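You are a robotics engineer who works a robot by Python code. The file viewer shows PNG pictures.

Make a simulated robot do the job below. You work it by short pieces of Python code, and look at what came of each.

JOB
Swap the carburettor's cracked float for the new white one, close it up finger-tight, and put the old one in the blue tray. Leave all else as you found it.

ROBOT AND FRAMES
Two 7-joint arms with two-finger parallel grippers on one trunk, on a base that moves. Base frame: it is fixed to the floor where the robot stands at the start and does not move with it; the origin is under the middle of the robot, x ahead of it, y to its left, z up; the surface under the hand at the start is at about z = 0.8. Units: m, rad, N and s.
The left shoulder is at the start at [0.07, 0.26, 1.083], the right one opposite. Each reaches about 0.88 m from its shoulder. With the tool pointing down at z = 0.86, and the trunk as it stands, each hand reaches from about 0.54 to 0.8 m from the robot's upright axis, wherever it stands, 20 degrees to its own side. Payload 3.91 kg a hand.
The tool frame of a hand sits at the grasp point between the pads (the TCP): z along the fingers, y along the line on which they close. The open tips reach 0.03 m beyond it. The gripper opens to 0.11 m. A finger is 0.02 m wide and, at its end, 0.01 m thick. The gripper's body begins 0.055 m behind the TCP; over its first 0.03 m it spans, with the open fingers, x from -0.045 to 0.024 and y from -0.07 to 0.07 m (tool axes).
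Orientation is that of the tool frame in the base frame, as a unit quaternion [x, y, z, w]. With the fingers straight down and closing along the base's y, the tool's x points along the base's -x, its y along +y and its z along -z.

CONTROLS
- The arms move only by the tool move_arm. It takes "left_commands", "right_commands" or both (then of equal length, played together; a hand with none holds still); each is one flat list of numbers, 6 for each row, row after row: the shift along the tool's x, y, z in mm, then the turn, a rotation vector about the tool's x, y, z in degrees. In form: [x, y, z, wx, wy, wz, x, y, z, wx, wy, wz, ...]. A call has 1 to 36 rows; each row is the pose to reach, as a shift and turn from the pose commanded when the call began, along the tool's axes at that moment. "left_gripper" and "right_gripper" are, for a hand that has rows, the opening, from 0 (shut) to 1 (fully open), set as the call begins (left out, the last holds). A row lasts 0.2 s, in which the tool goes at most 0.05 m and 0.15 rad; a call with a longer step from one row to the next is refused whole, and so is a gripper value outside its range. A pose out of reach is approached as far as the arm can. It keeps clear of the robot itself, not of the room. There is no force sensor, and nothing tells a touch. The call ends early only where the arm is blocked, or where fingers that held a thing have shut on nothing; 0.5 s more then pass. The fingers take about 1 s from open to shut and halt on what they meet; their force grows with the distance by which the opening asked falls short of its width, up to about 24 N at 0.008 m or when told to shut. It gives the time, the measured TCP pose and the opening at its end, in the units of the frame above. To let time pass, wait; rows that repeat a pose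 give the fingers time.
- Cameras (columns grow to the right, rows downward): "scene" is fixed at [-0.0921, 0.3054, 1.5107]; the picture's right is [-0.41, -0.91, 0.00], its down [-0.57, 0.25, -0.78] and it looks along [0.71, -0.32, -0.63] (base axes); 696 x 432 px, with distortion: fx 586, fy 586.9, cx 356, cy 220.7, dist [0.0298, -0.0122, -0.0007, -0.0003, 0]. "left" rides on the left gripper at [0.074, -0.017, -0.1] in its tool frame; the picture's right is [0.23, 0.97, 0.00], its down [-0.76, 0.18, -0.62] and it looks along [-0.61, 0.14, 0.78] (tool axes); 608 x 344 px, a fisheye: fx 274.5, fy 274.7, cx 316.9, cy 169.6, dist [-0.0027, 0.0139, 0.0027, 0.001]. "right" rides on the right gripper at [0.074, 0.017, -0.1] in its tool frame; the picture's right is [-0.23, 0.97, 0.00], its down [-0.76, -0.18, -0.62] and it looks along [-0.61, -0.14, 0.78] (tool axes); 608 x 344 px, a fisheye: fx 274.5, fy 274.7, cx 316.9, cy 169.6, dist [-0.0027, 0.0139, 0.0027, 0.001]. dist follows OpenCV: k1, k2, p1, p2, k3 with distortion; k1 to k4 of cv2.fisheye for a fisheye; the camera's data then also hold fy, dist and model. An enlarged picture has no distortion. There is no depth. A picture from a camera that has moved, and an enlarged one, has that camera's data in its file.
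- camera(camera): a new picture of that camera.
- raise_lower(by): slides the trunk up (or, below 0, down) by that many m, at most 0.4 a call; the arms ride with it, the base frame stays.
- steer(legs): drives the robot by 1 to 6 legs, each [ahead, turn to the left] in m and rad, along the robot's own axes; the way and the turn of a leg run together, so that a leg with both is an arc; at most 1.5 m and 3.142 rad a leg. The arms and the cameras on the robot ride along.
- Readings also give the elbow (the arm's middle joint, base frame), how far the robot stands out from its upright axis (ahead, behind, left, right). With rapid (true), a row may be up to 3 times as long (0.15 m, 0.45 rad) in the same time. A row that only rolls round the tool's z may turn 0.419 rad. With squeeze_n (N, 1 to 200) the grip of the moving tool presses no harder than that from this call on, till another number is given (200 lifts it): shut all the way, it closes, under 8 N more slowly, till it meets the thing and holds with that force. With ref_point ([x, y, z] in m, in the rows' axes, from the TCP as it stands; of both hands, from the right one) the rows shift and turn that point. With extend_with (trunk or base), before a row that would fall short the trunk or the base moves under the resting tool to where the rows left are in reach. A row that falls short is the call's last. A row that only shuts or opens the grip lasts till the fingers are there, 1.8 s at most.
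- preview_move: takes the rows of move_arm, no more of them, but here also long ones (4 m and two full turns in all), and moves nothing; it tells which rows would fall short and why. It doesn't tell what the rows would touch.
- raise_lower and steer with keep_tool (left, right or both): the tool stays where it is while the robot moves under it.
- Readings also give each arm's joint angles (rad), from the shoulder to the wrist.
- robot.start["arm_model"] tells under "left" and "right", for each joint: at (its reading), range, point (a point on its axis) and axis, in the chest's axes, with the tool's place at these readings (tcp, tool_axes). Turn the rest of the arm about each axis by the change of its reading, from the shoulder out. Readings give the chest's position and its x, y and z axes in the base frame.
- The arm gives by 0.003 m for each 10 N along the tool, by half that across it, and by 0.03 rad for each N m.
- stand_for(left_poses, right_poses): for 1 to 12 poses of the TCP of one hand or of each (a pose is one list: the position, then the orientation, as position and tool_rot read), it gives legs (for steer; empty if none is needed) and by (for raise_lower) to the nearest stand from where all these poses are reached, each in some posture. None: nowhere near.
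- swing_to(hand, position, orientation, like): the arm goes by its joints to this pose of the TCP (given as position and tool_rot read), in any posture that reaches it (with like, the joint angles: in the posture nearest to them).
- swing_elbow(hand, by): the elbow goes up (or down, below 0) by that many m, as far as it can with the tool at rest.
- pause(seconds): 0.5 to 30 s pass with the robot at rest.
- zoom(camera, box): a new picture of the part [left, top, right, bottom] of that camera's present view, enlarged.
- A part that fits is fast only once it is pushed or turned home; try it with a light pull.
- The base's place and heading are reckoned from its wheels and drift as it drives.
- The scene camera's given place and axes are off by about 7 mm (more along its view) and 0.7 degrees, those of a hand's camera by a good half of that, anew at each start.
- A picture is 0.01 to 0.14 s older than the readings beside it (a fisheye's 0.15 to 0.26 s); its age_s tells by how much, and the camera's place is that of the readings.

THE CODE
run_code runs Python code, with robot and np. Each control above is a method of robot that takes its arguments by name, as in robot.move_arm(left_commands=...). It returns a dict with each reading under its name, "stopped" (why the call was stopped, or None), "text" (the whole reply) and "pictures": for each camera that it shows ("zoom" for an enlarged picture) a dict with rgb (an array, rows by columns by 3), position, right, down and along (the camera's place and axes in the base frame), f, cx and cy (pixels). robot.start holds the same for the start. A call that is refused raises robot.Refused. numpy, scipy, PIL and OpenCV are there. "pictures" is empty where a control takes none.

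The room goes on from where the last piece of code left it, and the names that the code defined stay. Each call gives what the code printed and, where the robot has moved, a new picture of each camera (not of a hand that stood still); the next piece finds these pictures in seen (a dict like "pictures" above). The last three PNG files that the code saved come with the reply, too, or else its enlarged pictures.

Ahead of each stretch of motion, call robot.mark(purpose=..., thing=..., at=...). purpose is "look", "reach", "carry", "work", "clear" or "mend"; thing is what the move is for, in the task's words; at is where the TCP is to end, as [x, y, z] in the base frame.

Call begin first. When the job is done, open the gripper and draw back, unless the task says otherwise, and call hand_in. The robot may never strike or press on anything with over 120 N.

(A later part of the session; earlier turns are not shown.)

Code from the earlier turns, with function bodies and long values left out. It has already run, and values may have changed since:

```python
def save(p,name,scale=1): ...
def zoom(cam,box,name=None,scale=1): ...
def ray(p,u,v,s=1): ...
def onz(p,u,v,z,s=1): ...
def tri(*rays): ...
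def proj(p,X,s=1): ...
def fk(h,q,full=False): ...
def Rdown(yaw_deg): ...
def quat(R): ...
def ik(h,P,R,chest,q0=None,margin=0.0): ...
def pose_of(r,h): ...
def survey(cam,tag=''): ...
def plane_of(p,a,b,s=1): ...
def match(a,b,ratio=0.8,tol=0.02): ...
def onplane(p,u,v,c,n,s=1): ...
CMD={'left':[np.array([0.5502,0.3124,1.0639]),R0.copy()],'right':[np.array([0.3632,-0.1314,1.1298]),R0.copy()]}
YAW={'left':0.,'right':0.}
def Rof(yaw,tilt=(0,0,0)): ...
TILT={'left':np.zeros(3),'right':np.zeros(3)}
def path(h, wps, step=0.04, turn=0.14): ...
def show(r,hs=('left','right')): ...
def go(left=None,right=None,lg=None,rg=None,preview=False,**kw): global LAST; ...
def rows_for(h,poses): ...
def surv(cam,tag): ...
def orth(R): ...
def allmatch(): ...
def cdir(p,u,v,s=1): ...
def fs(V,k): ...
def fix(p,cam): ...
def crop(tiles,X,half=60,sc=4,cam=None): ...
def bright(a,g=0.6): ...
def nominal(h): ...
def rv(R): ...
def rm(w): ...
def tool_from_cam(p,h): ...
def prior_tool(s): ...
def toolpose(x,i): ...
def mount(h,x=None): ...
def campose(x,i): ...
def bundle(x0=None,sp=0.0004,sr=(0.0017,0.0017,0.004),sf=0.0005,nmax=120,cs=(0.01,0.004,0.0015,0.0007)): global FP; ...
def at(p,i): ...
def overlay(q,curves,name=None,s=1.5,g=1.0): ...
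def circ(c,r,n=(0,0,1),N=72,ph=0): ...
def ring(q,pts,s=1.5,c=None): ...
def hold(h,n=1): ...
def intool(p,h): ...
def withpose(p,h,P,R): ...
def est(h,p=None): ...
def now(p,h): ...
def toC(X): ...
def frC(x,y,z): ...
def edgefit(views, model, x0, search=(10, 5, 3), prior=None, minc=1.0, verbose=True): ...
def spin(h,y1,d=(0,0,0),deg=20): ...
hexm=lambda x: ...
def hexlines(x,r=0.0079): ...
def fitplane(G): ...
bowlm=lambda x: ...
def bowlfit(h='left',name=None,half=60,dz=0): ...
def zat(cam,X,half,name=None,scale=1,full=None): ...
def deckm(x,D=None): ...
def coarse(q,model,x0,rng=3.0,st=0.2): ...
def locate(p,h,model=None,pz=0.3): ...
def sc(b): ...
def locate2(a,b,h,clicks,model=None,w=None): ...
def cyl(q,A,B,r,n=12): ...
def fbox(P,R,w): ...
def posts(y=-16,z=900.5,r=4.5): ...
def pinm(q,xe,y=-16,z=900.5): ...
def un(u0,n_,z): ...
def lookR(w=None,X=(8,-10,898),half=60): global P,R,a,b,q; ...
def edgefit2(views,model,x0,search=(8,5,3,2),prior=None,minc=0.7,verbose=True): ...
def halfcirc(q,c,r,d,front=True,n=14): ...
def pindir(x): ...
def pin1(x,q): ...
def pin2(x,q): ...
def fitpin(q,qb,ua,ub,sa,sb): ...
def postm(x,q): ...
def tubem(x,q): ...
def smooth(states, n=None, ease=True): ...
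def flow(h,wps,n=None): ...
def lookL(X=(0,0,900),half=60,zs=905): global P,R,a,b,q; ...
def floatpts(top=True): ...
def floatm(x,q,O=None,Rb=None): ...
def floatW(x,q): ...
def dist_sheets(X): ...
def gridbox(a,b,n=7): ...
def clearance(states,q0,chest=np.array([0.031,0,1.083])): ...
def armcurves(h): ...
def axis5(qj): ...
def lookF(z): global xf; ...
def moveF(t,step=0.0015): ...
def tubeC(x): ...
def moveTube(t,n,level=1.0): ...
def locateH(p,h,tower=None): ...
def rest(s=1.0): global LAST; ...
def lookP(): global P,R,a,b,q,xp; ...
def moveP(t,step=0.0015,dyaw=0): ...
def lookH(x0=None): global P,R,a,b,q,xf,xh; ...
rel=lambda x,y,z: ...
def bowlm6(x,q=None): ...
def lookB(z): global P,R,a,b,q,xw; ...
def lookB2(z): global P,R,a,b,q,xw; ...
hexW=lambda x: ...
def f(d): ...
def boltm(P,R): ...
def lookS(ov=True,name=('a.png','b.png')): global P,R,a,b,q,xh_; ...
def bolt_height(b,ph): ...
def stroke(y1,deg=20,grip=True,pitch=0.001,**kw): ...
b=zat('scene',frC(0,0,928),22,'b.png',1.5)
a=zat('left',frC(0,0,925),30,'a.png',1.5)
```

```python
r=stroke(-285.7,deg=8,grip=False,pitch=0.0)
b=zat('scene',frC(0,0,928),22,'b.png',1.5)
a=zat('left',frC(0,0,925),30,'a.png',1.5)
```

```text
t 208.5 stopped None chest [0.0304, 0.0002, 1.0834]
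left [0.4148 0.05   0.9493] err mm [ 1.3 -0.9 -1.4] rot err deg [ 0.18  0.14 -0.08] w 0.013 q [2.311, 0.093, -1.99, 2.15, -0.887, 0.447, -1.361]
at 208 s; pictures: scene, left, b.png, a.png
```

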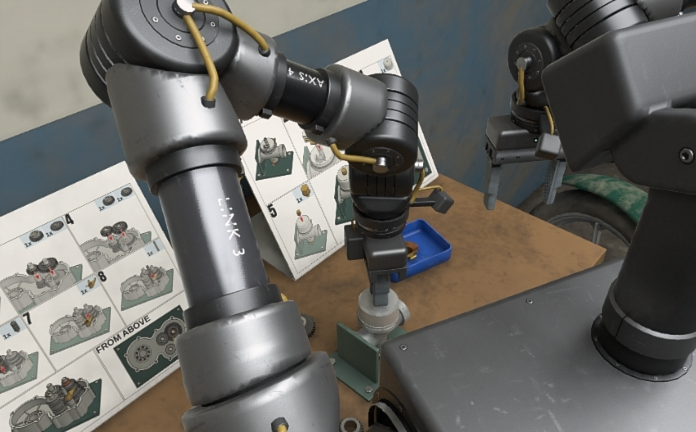

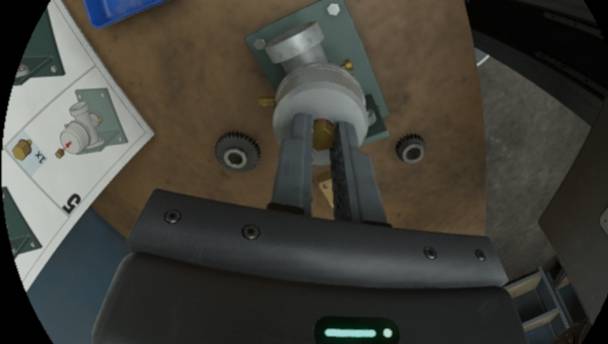

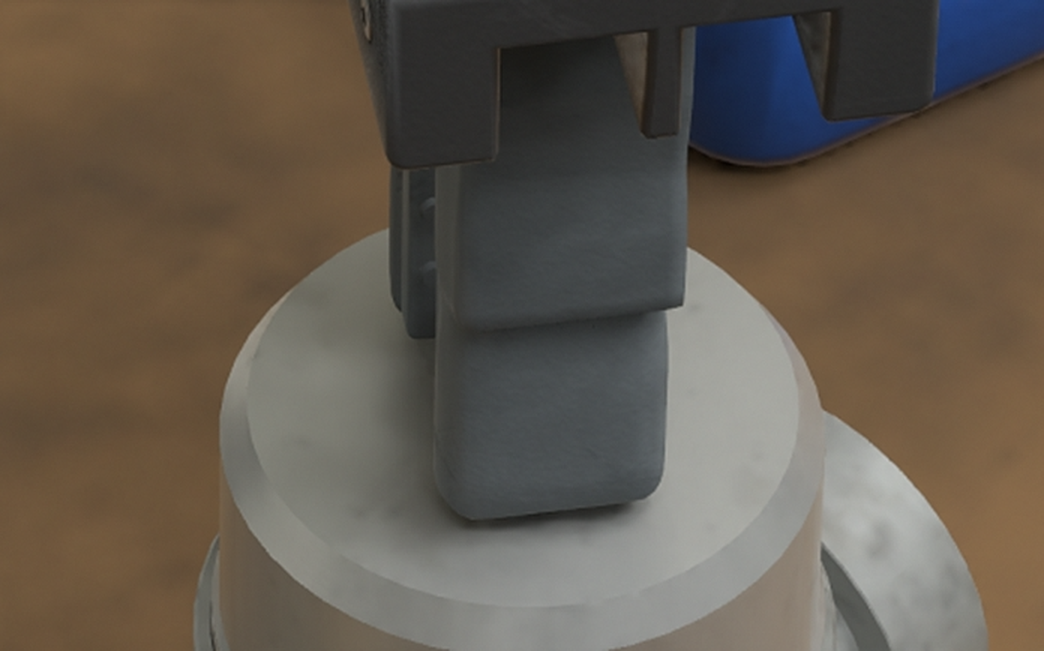

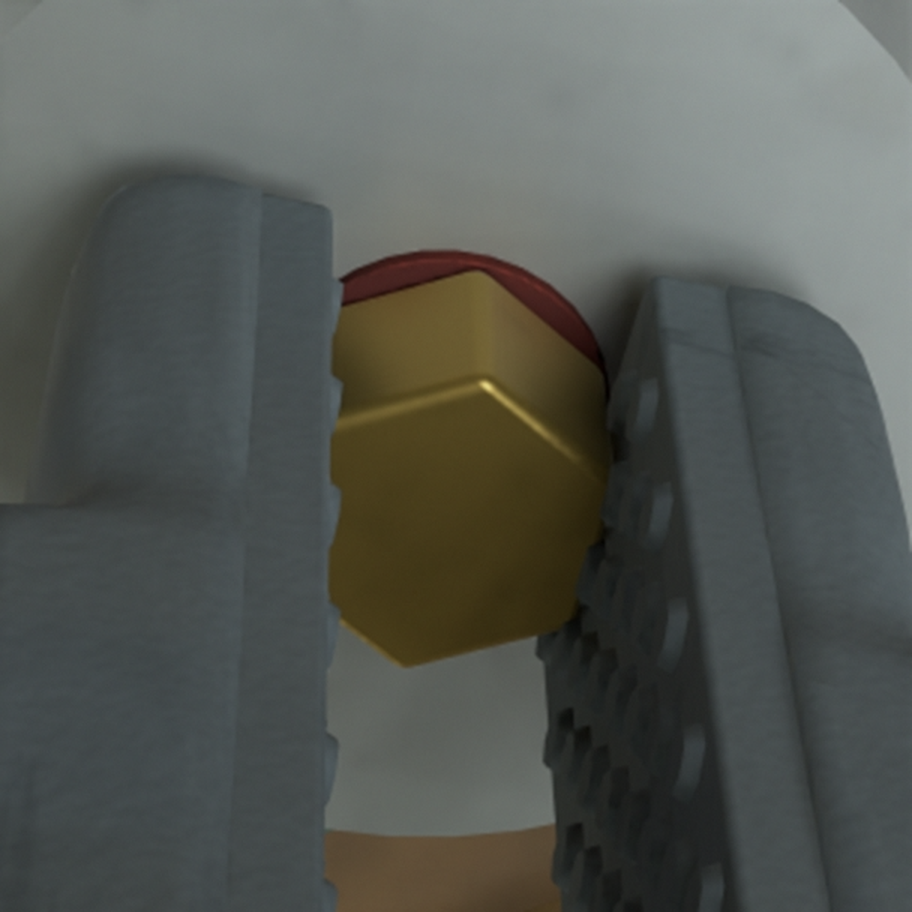

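```python
r=stroke(-315.7,deg=8,grip=False,pitch=0.0)
b=zat('scene',frC(0,0,928),22,'b.png',1.5)
a=zat('left',frC(0,0,925),30,'a.png',1.5)
```

```text
t 209.6 stopped None chest [0.0303, -0.0008, 1.0819]
left [0.4143 0.0501 0.9507] err mm [ 0.8 -0.8 -0. ] rot err deg [-0.13  0.32  0.47] w 0.0131 q [2.337, 0.086, -2.025, 2.152, -0.841, 0.452, -1.874]
at 210 s; pictures: scene, left, b.png, a.png
```

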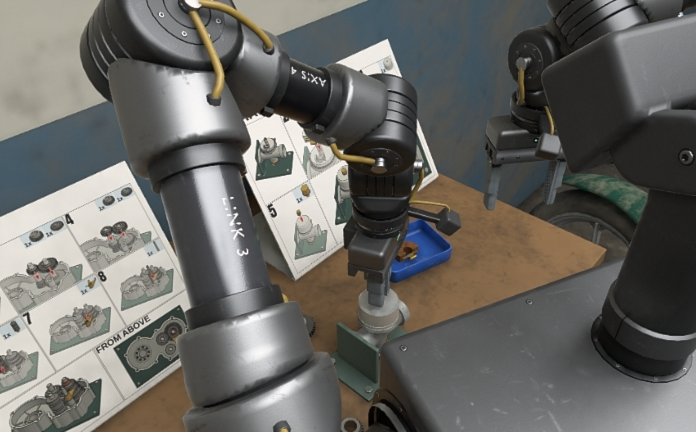

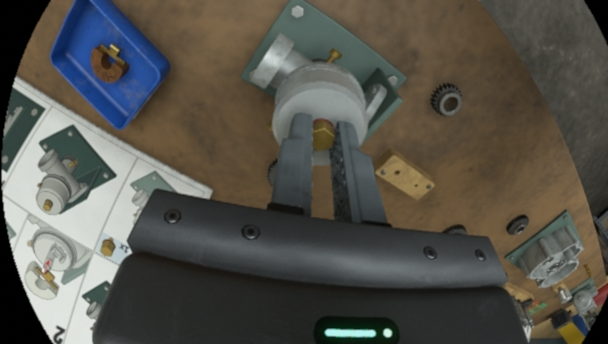

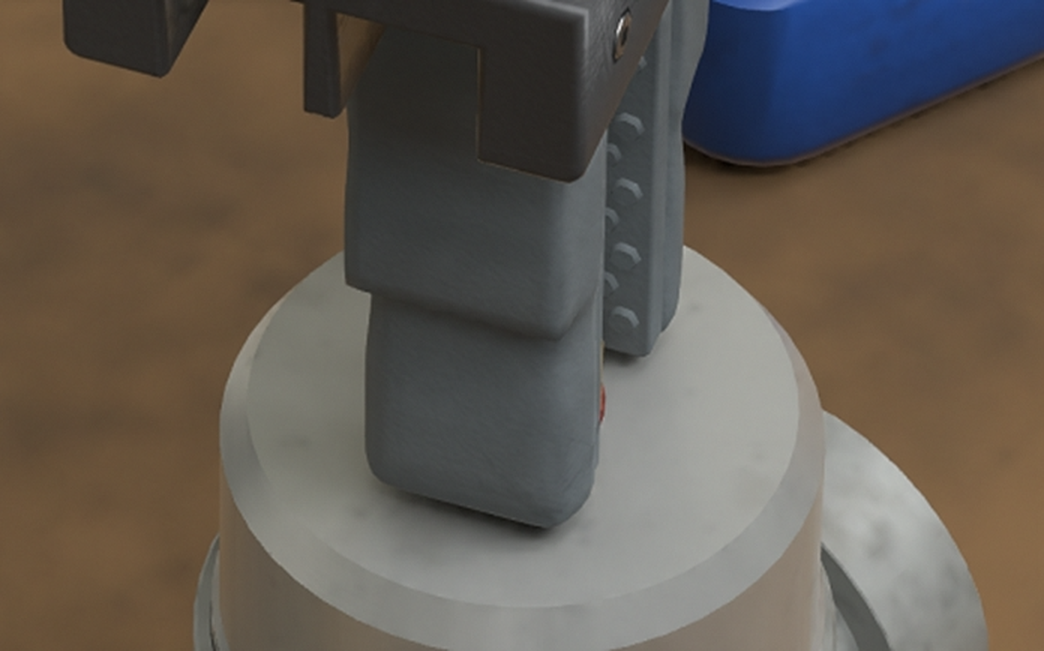

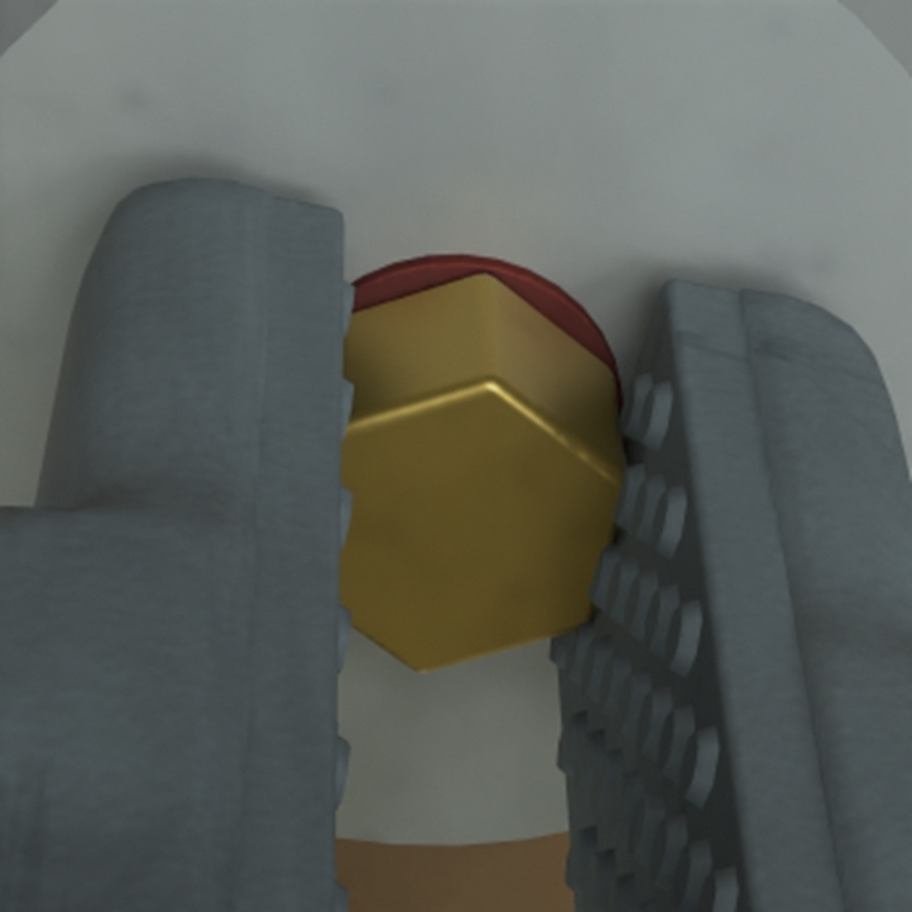

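```python
a0=a
r=stroke(-325.7,deg=5,grip=False,pitch=0.0)
b=zat('scene',frC(0,0,928),22,'b.png',1.5)
a=zat('left',frC(0,0,925),30,'a.png',1.5)
```

```text
t 210.3 stopped None chest [0.0306, -0.0007, 1.082]
left [0.4144 0.0502 0.9507] err mm [ 0.9 -0.7 -0. ] rot err deg [-0.1   0.33  0.25] w 0.0138 q [2.339, 0.084, -2.026, 2.154, -0.838, 0.45, -2.047]
at 210 s; pictures: scene, left, b.png, a.png
```

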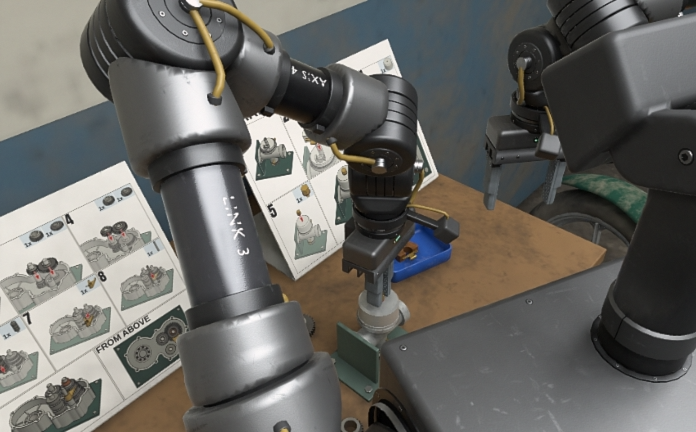

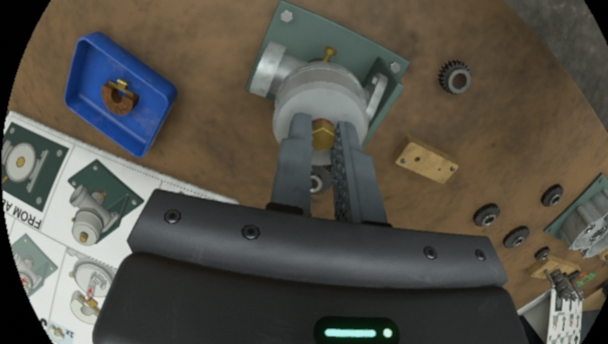

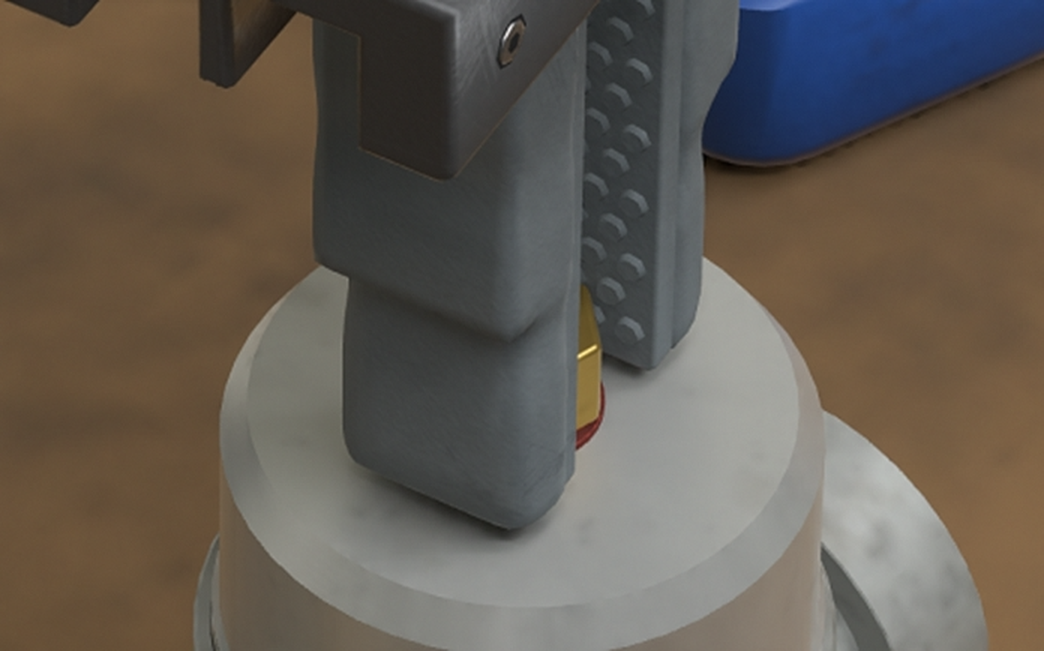

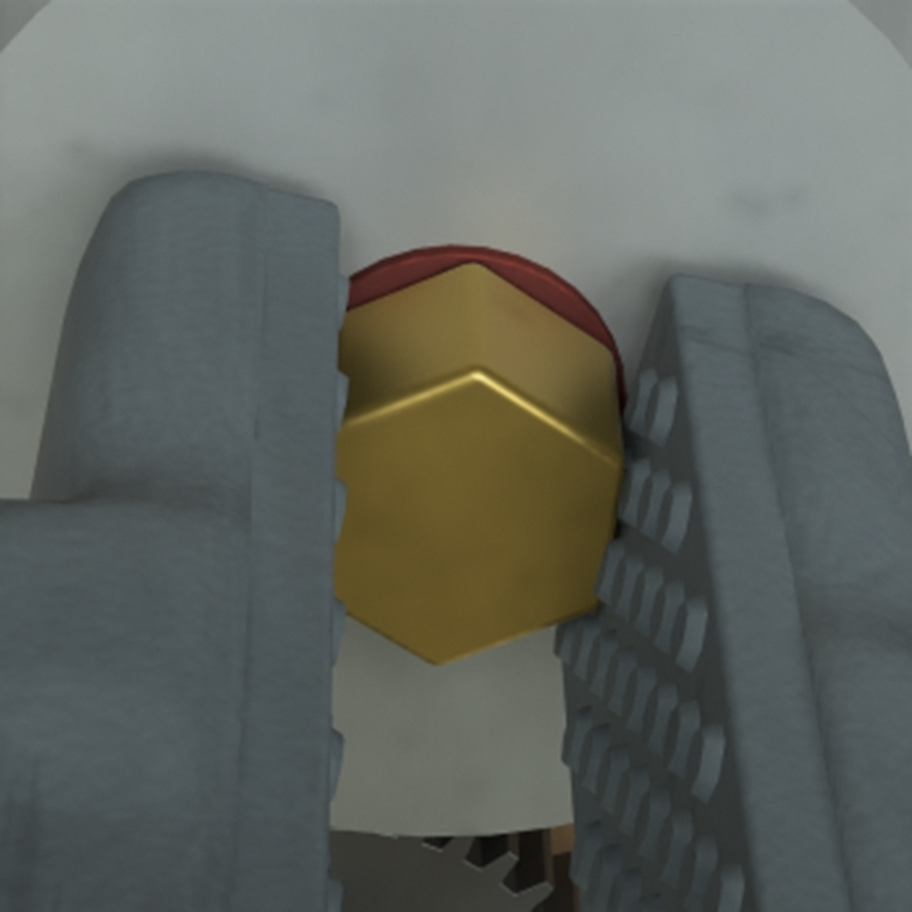

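```python
P0=CMD['left'][0].copy();y=YAW['left'];t=TILT['left'].copy()
P1=np.array([0.42,0.22,1.04])
ctrl=[P0,P0+[0,0,0.06],np.array([0.415,0.08,1.04]),P1]
def bez(s): return (1-s)**3*ctrl[0]+3*s*(1-s)**2*ctrl[1]+3*s*s*(1-s)*ctrl[2]+s**3*ctrl[3]
ss=[(1-np.cos(np.pi*k/9))/2 for k in range(1,10)]
rows_=hold('left')+[(bez(s),y,t) for s in ss]
print(np.array([p for p,_,_ in rows_]).round(4))
_=go(left=rows_,preview=True)
robot.mark(purpose='clear',thing='bowl bolt',at=P1.tolist())
r=go(left=rows_,lg=0.04)
b=zat('scene',frC(0,0,928),22,'b.png',1.5)
print(bolt_height(b,42.0))
c=zat('scene',frC(0,0,890),55,'c.png',1.5)
print(edgefit([sc(c)],bowlm,[0,0,0],prior=[1,1,1]))
```

```text
[[0.4135 0.0509 0.9507]
 [0.4135 0.051  0.9561]
 [0.4135 0.0523 0.9705]
 [0.4138 0.0577 0.99  ]
 [0.4144 0.0716 1.0095]
 [0.4154 0.0975 1.0249]
 [0.4169 0.1345 1.0345]
 [0.4184 0.1753 1.0388]
 [0.4196 0.2076 1.0399]
 [0.42   0.22   1.04  ]]
10 rows: every row is in reach
t 213.2 stopped None chest [0.0295, 0.0006, 1.0833]
left [0.4206 0.2218 1.0392] err mm [ 0.6  1.8 -0.8] rot err deg [-0.03  0.11 -0.22] w 0.0398 q [2.576, 0.548, -2.117, 2.253, -1.063, 0.672, -2.473]
[928.358   42.7581]
edgefit [-1.88   0.819  2.59 ] n 388 inl 0.81
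[-1.8798  0.8193  2.5901]
at 213 s; pictures: scene, left, b.png, c.png
```

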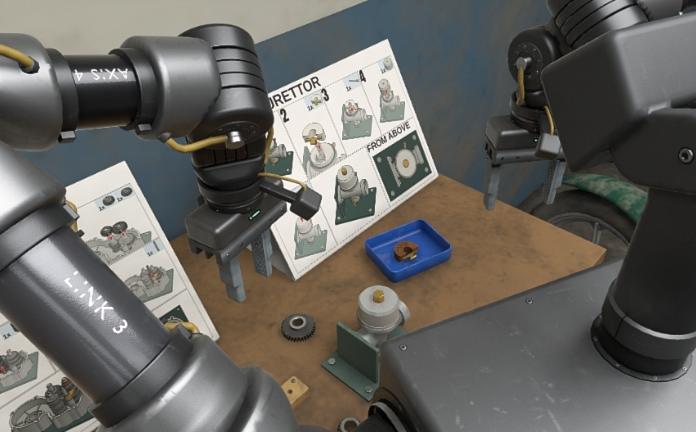

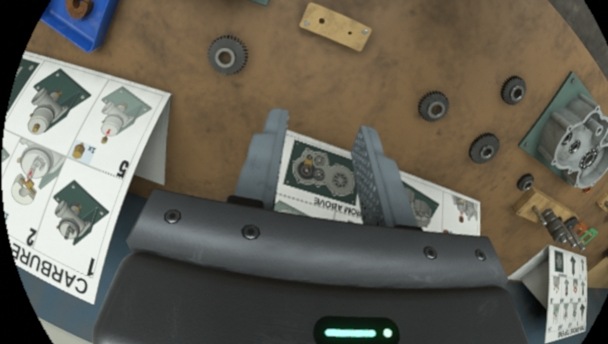

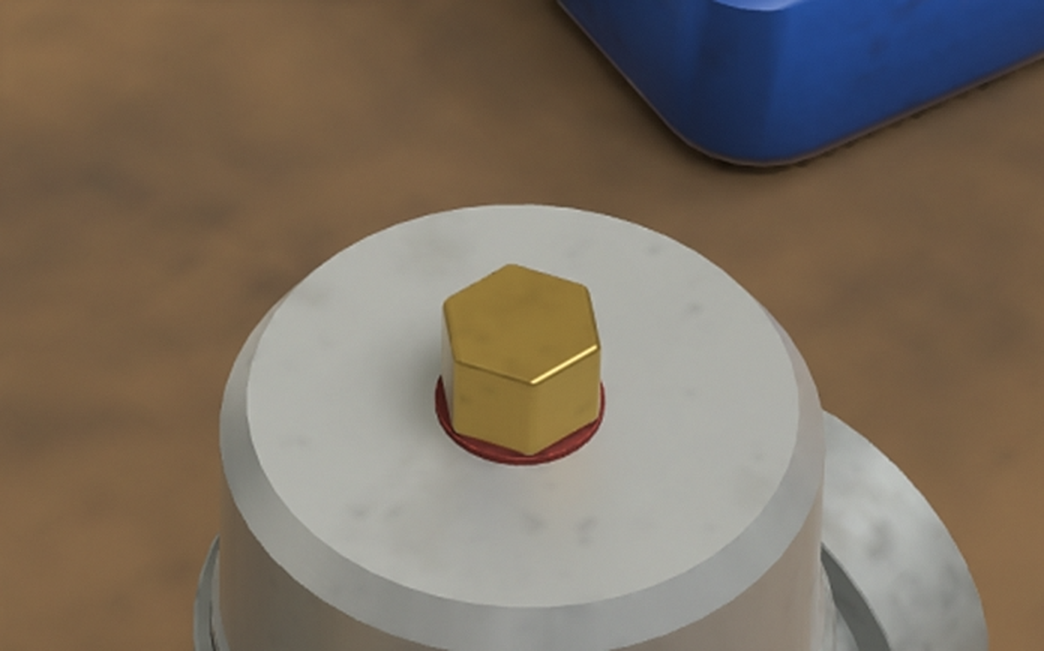

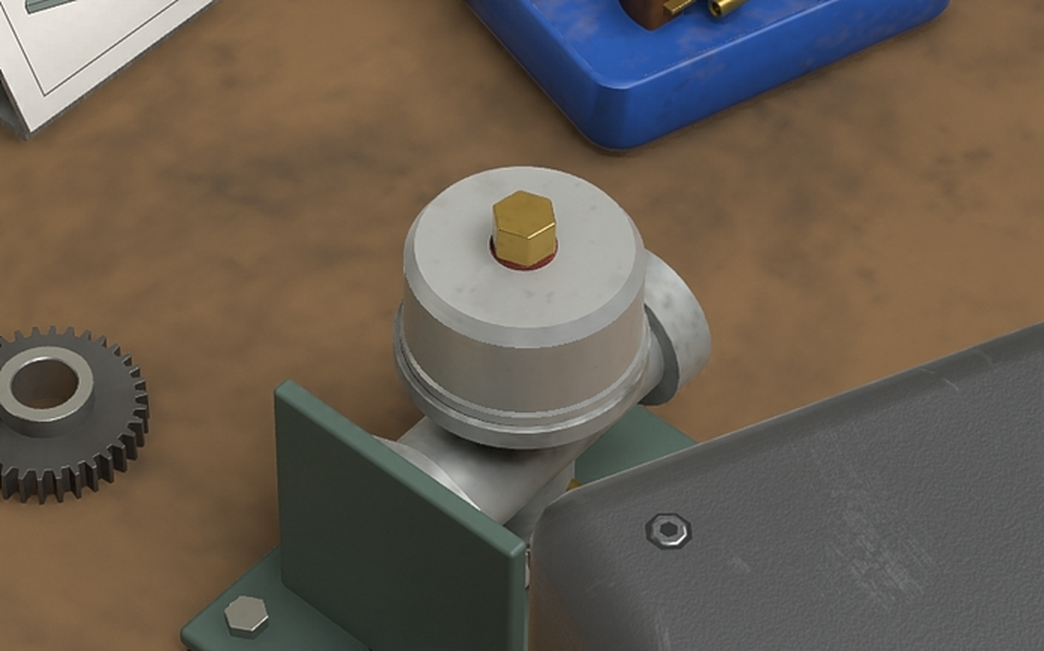

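```python
print(edgefit([sc(c)],bowlm,[0,0,0],prior=[1,1,.001]), edgefit([sc(c)],bowlm,[0,0,0],prior=[.001,.001,1]))
from PIL import Image
s0=robot.start['pictures']['scene']['rgb'];s1=robot.camera(camera='scene')['pictures']['scene']['rgb']
Image.fromarray(np.vstack([np.hstack([s0,s1]),np.hstack([((s0.astype(int)+s1)//2).astype(np.uint8),np.clip(np.abs(s0.astype(int)-s1)*3,0,255).astype(np.uint8)])])).save('cmp.png')
z=robot.zoom(camera='scene',box=[350,205,470,290])['pictures']['zoom']['rgb'];Image.fromarray(z).save('tray.png')
rr=robot.camera(camera='right')['pictures']['right']['rgb'];ll=robot.camera(camera='left')['pictures']['left']['rgb']
st=robot.start['pictures']
Image.fromarray(np.vstack([np.hstack([st['left']['rgb'],st['right']['rgb']]),np.hstack([ll,rr])])).save('hands.png')
```

```text
edgefit [ 0.29 -0.27  0.  ] n 371 inl 0.84
edgefit [-0.    -0.     0.415] n 374 inl 0.83
[ 0.2903 -0.2704  0.    ] [-0.     -0.0001  0.4151]
at 213 s; pictures: cmp.png, tray.png, hands.png
```

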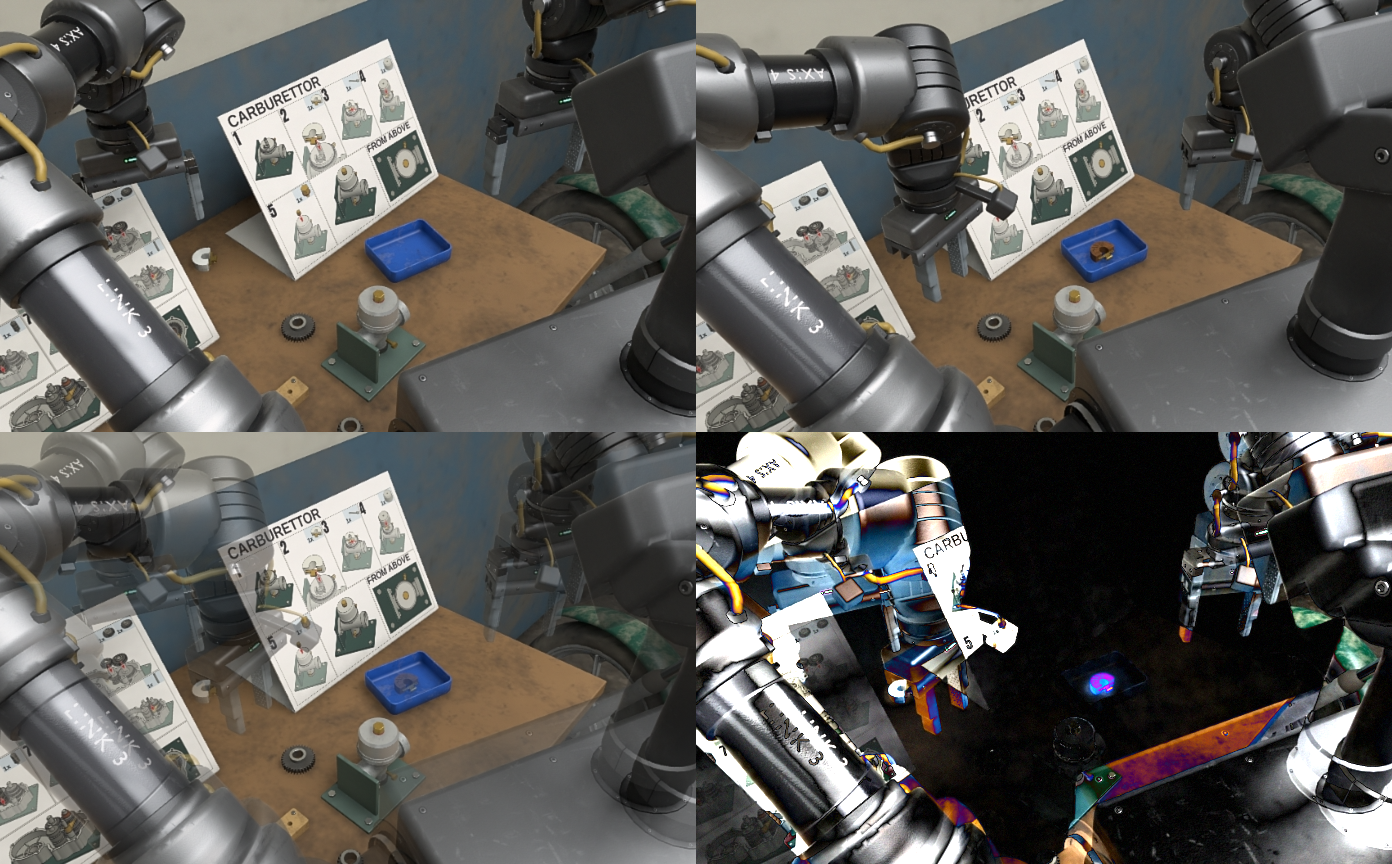

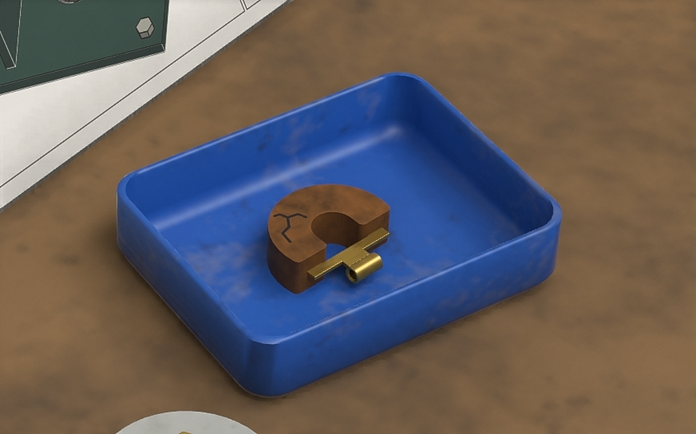

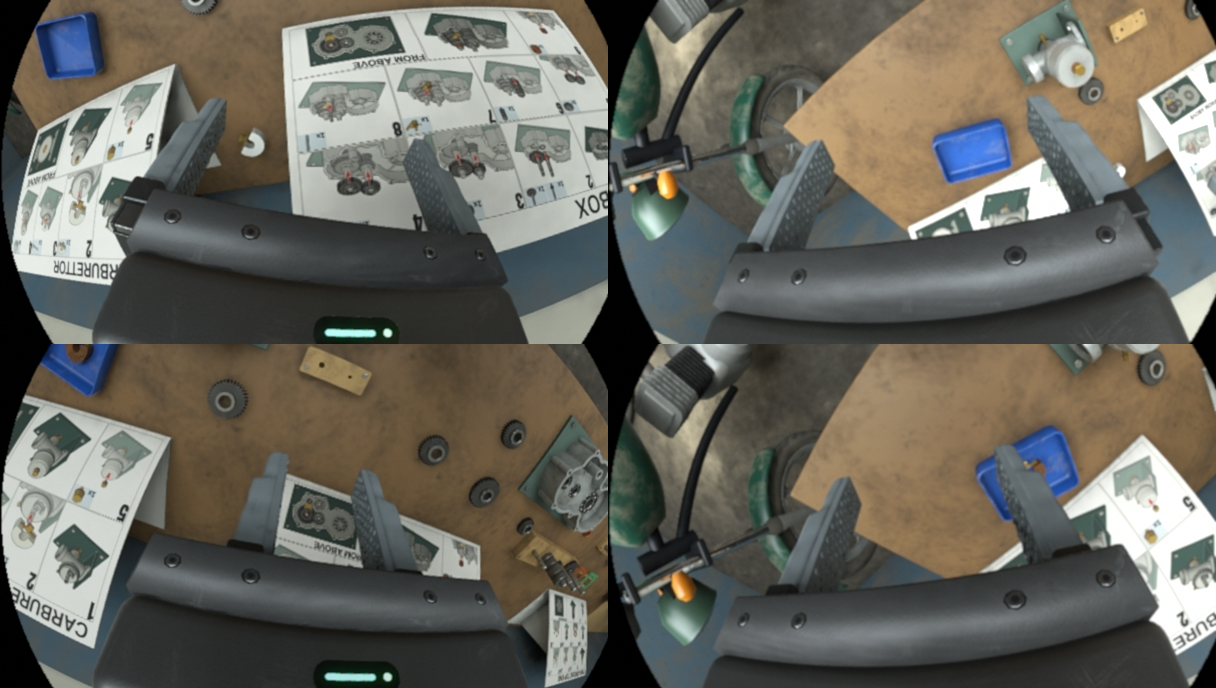

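Request:
hand_in()

```text
Handed in.
```

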